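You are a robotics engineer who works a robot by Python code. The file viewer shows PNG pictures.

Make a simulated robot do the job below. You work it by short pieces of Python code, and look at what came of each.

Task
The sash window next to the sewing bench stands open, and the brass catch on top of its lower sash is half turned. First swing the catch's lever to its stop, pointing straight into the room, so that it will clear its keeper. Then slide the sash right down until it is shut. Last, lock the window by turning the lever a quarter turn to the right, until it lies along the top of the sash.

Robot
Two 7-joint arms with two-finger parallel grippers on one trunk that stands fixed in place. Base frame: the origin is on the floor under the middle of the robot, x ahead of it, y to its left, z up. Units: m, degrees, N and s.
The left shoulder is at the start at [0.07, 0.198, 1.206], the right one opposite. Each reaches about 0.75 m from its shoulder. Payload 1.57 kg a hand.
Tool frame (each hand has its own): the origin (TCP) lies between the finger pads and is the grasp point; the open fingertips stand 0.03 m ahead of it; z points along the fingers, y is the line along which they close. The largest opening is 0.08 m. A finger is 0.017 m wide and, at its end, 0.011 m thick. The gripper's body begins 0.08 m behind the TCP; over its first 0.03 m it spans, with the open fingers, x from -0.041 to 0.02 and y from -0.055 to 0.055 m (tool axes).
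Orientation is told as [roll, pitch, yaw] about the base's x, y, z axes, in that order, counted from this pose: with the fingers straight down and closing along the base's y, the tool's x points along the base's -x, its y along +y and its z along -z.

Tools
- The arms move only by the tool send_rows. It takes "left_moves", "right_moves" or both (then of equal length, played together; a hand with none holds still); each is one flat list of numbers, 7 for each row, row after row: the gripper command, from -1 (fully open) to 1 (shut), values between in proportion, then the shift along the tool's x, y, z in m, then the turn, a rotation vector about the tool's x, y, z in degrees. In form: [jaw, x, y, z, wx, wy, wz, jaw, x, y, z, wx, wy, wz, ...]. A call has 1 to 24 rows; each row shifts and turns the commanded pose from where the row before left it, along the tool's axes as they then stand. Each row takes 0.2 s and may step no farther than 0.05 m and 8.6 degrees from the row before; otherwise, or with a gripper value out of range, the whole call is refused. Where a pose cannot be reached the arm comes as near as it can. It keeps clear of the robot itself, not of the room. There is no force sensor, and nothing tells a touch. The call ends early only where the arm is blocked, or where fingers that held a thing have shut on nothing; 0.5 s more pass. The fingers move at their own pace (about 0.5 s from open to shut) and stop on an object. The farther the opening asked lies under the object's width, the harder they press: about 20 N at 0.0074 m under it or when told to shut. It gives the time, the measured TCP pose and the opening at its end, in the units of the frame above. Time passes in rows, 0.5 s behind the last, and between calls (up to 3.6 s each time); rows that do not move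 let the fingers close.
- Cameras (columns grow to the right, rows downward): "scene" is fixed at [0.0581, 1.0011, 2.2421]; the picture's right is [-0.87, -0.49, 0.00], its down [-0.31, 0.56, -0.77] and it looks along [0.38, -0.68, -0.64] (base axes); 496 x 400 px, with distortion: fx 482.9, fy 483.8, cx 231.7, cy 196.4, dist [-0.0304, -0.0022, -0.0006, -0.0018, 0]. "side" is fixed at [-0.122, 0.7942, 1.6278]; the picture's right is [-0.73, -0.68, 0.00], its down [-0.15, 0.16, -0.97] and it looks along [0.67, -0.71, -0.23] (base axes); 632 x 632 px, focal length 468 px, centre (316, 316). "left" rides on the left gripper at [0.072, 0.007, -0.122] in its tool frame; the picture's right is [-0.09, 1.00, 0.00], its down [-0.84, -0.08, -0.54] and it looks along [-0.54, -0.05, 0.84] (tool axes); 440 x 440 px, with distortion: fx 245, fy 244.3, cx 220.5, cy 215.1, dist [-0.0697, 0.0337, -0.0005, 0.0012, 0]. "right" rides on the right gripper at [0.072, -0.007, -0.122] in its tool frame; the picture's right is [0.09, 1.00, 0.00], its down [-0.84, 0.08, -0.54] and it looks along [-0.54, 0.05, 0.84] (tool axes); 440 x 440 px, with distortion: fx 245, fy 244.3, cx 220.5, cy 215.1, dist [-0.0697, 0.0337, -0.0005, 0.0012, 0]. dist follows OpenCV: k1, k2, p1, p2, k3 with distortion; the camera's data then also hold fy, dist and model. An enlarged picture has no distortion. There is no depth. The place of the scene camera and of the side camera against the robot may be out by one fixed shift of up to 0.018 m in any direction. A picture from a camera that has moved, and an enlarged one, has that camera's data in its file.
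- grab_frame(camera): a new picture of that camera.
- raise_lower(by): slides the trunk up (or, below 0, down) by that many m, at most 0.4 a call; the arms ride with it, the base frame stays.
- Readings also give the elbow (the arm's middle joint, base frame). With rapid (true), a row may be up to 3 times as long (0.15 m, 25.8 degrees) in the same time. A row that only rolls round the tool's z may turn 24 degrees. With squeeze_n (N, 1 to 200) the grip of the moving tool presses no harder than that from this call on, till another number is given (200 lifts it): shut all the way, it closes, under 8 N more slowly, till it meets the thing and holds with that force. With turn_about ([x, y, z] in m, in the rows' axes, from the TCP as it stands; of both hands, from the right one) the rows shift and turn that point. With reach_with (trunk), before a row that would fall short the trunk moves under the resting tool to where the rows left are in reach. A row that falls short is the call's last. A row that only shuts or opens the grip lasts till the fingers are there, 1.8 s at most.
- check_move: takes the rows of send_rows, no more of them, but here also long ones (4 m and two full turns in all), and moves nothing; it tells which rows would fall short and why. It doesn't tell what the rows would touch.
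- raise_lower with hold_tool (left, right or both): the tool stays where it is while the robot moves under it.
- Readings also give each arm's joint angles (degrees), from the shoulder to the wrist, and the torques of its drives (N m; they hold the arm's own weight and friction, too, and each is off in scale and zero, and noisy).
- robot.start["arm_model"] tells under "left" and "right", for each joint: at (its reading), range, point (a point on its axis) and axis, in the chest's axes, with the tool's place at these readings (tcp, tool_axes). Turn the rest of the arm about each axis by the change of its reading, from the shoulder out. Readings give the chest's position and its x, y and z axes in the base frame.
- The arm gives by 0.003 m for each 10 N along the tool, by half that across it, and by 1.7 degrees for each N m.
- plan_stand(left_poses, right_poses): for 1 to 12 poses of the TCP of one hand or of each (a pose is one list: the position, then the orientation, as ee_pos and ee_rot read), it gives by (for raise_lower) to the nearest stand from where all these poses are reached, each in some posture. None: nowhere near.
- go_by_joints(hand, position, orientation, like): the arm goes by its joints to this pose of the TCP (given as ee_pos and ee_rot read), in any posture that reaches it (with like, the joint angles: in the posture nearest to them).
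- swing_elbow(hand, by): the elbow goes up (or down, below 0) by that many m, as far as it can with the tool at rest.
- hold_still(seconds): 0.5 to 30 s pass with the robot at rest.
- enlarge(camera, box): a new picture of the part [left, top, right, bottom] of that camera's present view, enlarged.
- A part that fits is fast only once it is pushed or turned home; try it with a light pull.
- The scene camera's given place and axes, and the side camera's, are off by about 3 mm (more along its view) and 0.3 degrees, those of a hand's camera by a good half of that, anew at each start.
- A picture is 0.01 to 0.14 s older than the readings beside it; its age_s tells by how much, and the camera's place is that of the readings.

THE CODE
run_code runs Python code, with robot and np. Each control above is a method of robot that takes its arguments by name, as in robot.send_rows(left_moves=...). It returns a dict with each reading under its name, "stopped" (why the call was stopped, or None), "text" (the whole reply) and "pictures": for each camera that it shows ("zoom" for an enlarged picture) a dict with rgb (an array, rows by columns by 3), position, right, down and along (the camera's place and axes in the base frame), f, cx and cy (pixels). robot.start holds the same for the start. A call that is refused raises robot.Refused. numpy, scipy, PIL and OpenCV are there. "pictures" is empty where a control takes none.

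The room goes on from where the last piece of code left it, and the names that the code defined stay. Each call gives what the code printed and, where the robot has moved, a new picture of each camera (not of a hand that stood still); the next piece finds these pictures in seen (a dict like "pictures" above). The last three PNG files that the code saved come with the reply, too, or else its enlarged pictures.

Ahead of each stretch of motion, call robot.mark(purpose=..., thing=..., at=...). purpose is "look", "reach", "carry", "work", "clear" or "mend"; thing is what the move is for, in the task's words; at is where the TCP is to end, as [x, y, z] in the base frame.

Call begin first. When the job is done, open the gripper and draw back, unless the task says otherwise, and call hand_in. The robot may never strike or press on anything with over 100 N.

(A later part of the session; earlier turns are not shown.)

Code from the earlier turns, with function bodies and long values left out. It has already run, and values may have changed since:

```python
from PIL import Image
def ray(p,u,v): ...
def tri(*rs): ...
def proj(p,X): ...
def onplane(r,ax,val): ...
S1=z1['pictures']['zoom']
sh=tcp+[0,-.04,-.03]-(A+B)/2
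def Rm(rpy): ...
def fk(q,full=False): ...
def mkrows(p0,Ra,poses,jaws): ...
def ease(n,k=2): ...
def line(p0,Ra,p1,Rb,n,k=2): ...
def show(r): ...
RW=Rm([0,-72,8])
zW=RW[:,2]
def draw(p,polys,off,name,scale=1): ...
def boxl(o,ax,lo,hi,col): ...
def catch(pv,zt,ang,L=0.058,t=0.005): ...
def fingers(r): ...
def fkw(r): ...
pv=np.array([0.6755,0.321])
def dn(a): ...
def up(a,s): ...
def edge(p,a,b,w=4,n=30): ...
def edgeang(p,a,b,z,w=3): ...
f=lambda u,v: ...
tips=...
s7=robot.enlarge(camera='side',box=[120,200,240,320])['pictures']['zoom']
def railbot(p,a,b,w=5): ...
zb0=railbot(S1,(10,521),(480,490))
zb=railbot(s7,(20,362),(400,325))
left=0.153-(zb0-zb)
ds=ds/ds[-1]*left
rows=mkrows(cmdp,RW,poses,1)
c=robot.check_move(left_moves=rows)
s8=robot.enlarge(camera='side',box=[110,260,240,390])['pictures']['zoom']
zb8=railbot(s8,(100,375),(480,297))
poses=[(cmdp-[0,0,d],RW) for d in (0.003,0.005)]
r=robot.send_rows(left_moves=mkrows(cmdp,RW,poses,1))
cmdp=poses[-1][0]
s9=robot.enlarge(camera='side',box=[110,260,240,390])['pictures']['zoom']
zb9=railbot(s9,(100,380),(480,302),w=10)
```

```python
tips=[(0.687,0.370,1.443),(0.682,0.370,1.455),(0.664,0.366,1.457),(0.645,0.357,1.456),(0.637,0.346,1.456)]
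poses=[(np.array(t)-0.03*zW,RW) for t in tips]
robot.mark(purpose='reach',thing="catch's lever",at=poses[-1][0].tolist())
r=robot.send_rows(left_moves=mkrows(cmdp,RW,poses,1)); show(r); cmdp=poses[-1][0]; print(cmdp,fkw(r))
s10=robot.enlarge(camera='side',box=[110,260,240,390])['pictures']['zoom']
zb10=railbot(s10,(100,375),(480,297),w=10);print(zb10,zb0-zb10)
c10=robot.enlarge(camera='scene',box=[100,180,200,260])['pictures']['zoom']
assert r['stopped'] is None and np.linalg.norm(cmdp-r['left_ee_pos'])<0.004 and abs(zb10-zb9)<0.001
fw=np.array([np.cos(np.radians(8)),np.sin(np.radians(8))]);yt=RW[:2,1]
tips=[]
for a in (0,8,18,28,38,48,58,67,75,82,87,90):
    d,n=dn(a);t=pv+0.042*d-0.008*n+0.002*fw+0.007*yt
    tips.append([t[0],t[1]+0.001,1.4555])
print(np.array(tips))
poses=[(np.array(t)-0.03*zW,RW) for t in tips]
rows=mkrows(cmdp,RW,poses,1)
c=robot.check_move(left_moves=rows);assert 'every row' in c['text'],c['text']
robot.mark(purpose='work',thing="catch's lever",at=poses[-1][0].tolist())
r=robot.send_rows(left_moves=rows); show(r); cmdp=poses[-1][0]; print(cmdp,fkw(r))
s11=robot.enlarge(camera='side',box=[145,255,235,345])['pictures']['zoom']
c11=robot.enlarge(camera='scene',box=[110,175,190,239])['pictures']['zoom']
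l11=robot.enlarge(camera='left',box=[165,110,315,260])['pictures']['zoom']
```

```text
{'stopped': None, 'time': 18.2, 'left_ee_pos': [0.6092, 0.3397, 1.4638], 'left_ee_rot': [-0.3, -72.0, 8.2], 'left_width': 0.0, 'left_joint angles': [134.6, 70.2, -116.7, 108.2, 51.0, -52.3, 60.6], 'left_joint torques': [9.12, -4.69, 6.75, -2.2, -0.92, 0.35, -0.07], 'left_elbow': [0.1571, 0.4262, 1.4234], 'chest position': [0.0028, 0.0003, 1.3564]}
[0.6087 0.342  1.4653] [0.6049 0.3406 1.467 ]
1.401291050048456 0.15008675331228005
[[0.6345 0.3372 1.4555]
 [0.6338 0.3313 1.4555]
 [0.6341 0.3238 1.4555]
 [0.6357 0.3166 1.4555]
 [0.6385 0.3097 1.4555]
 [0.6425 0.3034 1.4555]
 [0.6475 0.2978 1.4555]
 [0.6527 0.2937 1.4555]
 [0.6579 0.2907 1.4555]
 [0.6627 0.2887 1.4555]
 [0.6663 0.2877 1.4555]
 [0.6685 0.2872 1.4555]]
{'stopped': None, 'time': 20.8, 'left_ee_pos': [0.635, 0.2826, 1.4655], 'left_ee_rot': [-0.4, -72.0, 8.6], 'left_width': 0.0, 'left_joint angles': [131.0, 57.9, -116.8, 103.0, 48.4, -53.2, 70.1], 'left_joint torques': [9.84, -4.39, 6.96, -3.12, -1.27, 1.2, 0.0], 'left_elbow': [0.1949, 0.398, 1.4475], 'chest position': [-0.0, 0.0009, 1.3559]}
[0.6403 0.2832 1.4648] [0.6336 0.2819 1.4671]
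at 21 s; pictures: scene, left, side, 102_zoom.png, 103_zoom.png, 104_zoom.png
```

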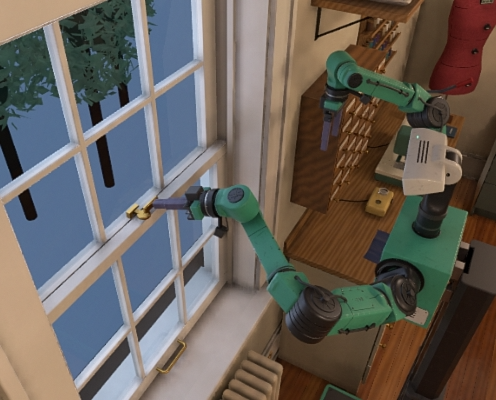

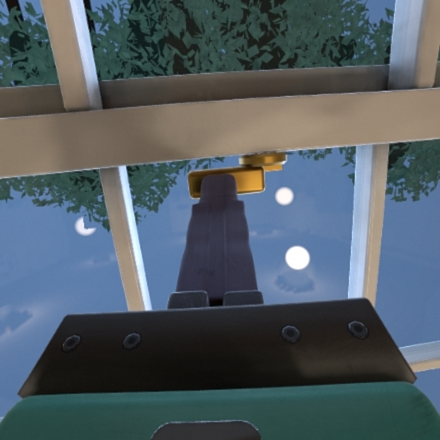

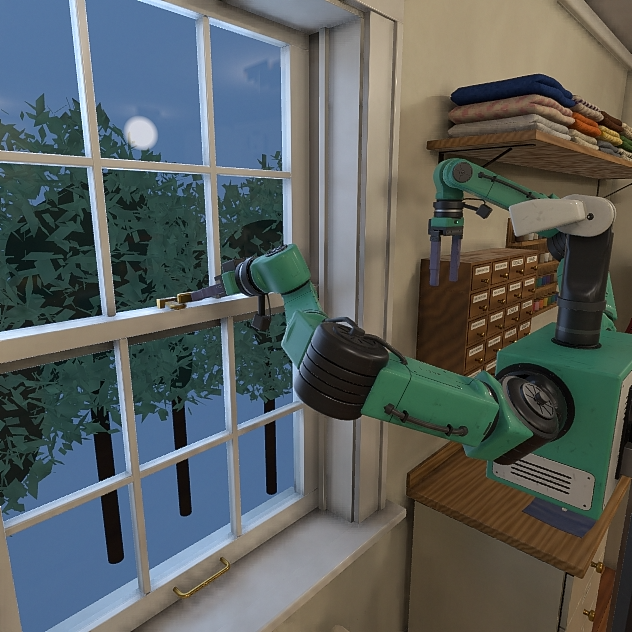

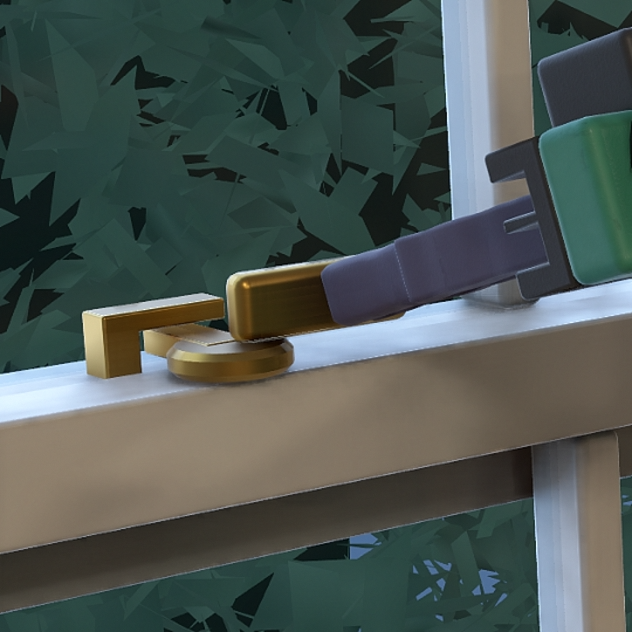

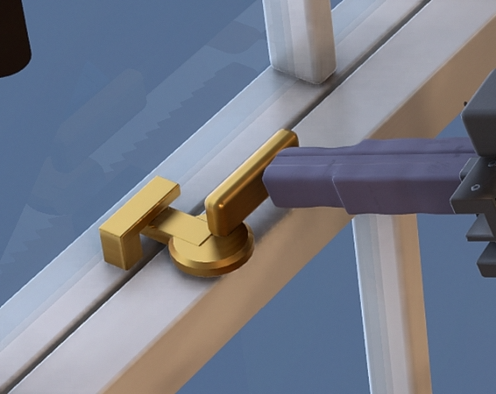

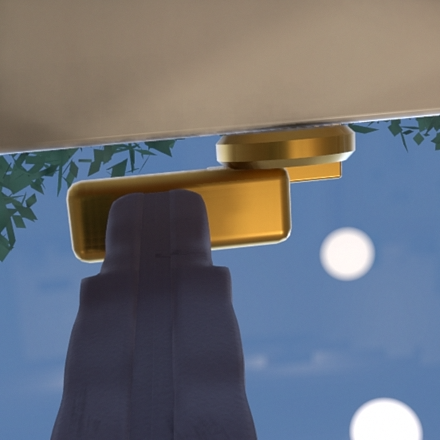

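```python
print('lever',edgeang(c11,(212,191),(274,134),1.465))
print('rail gap',edgeang(c11,(20,381),(130,276),1.436),edgeang(c11,(340,88),(420,15),1.436))
print('keeper',edgeang(c11,(104,221),(153,179),1.4527))
Image.fromarray(up(c11['rgb'][100:300,80:330],4)).save('o1.png')
draw(s11,catch(pv,1.437,90,L=0.054)+fingers(r),sh,'o2.png',1.5)
draw(c11,catch(pv,1.437,90,L=0.054)+fingers(r),sh,'o3.png',2)
```

```text
lever (np.float32(89.685074), array([688.4137, 290.5479], dtype=float32))
rail gap (np.float32(89.614006), array([708.1414, 373.0158], dtype=float32)) (np.float32(89.15489), array([706.6282, 175.5174], dtype=float32))
keeper (np.float32(89.66047), array([724.9219, 321.5726], dtype=float32))
at 21 s; pictures: o1.png, o2.png, o3.png
```

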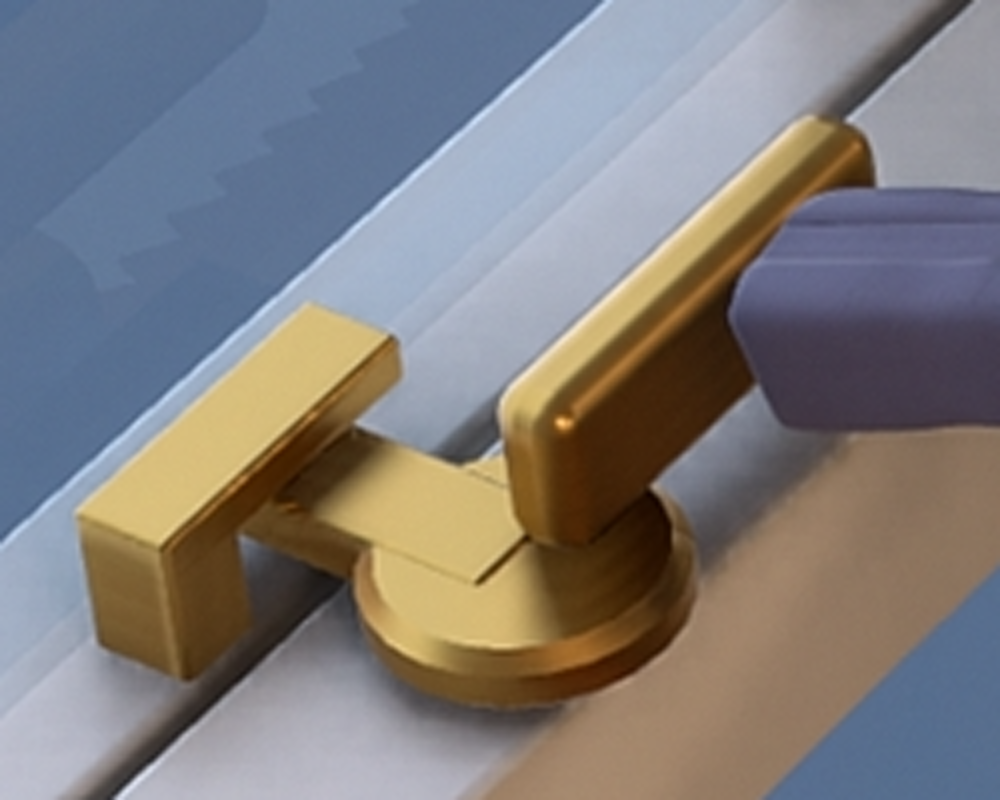

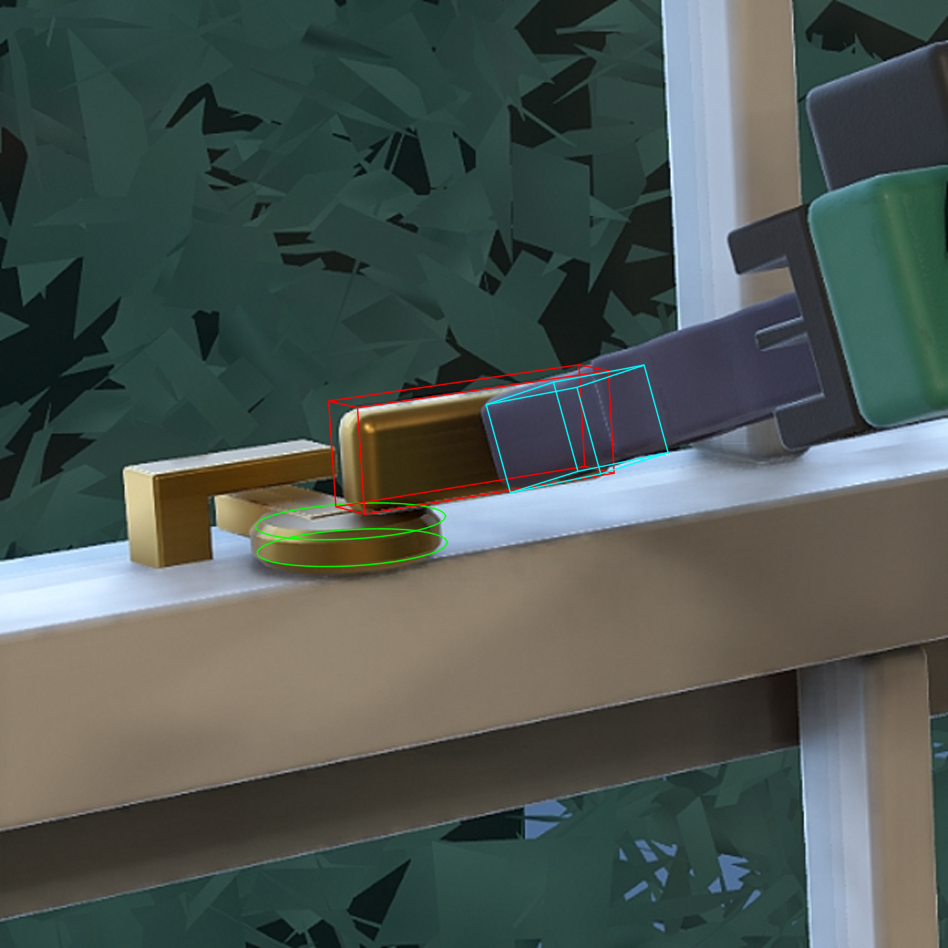

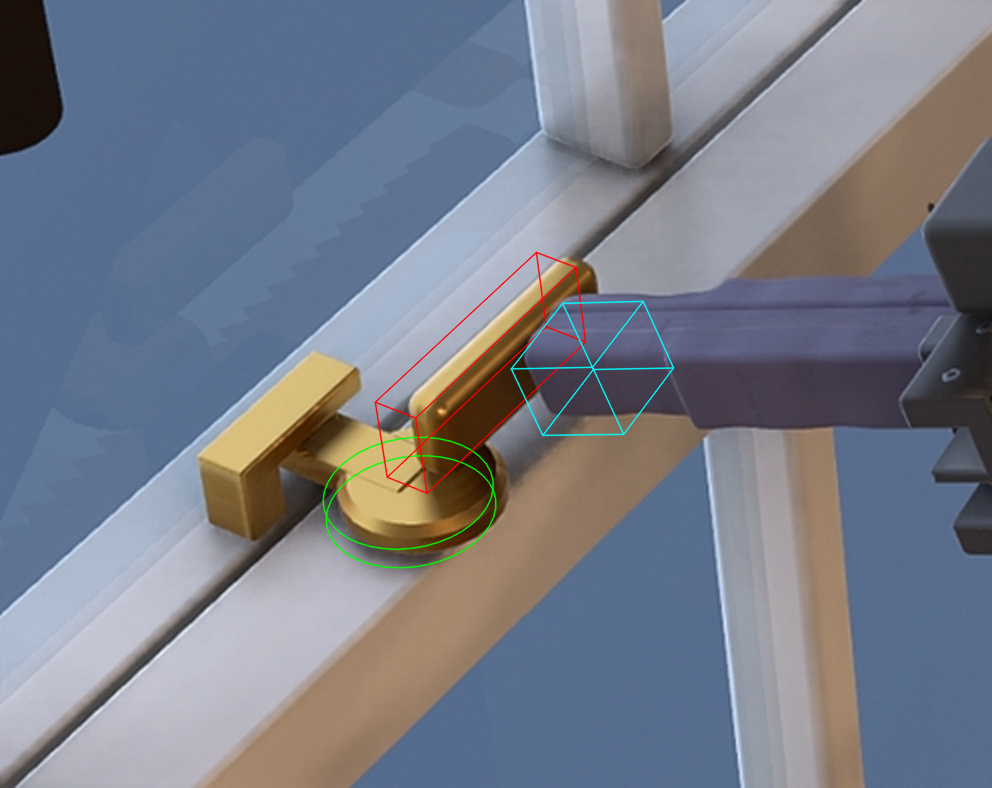

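```python
pe=cmdp-0.10*zW
poses=line(cmdp,RW,pe,RW,6)
rows=mkrows(cmdp,RW,poses,[1,1,0.3,-0.4,-1,-1])
c=robot.check_move(left_moves=rows);assert 'every row' in c['text'],c['text']
robot.mark(purpose='clear',thing="catch's lever",at=pe.tolist())
r=robot.send_rows(left_moves=rows); show(r)
s12=robot.enlarge(camera='side',box=[110,260,240,390])['pictures']['zoom']
c12=robot.enlarge(camera='scene',box=[110,175,190,239])['pictures']['zoom']
print('sash travel',zb0-railbot(s12,(100,375),(480,297),w=10))
print('lever',edgeang(c12,(212,191),(274,134),1.465))
```

```text
{'stopped': None, 'time': 22.6, 'left_ee_pos': [0.5458, 0.2689, 1.4954], 'left_ee_rot': [0.9, -72.2, 6.9], 'left_width': 0.0801, 'left_joint angles': [141.9, 69.5, -113.2, 123.4, 53.8, -67.5, 67.9], 'left_joint torques': [6.9, -4.53, 5.68, -3.01, -0.99, 0.43, -0.02], 'left_elbow': [0.1491, 0.4244, 1.4391], 'chest position': [0.0029, -0.0006, 1.3555]}
sash travel 0.1500775466081603
lever (np.float32(89.620026), array([688.4093, 291.8574], dtype=float32))
at 23 s; pictures: scene, right, left, side, 108_zoom.png, 109_zoom.png
```

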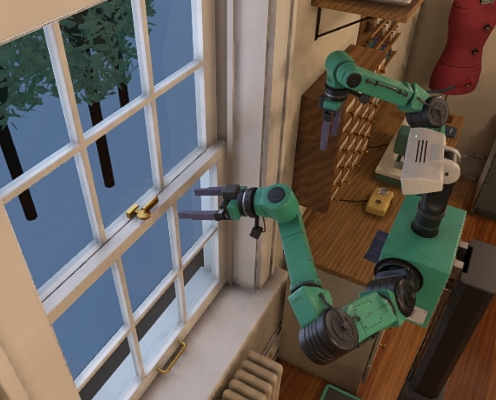

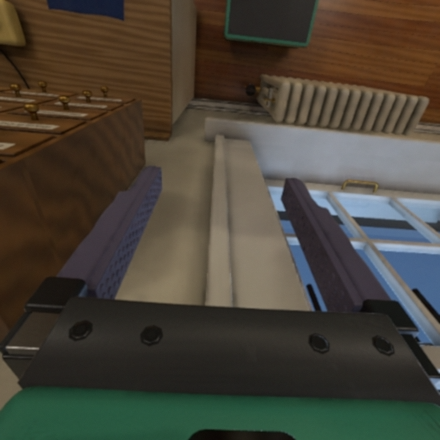

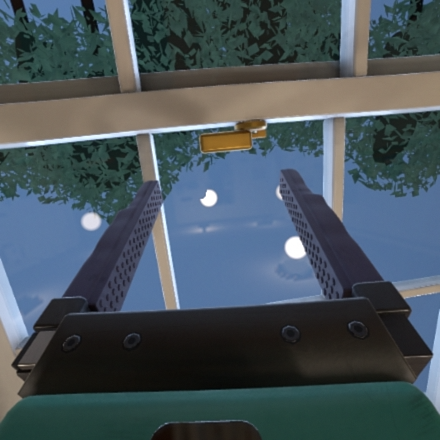

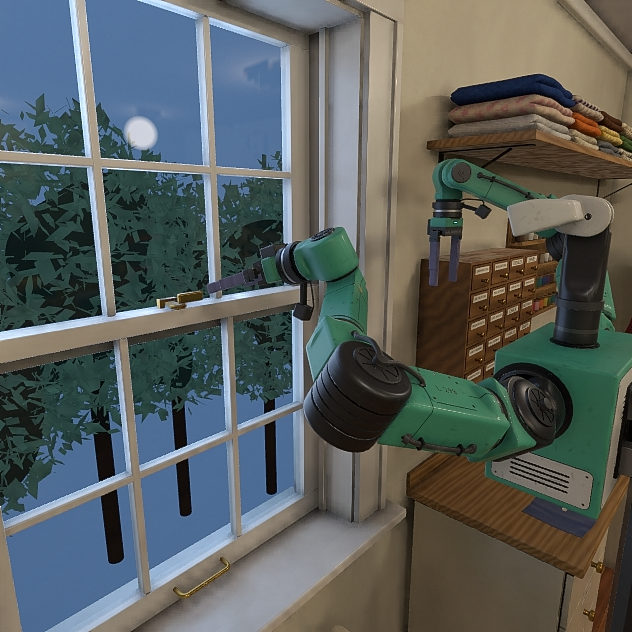

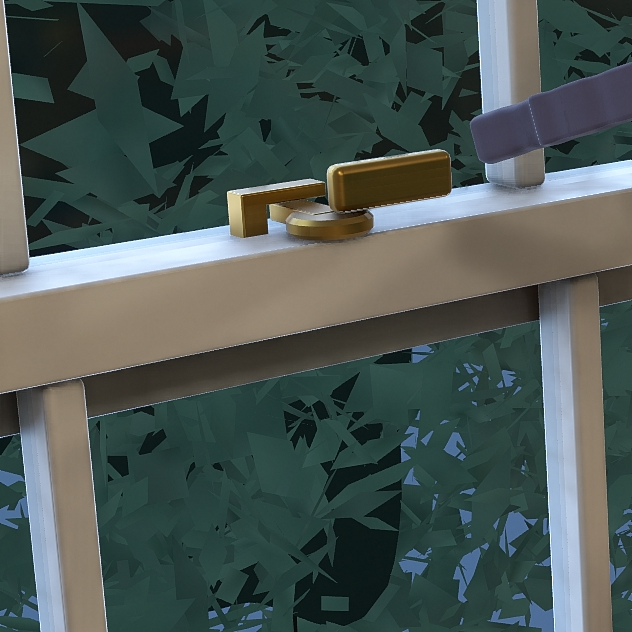

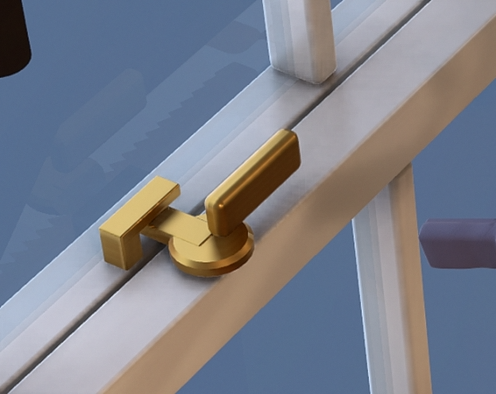

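Request:
hand_in()

```text
Handed in.
```

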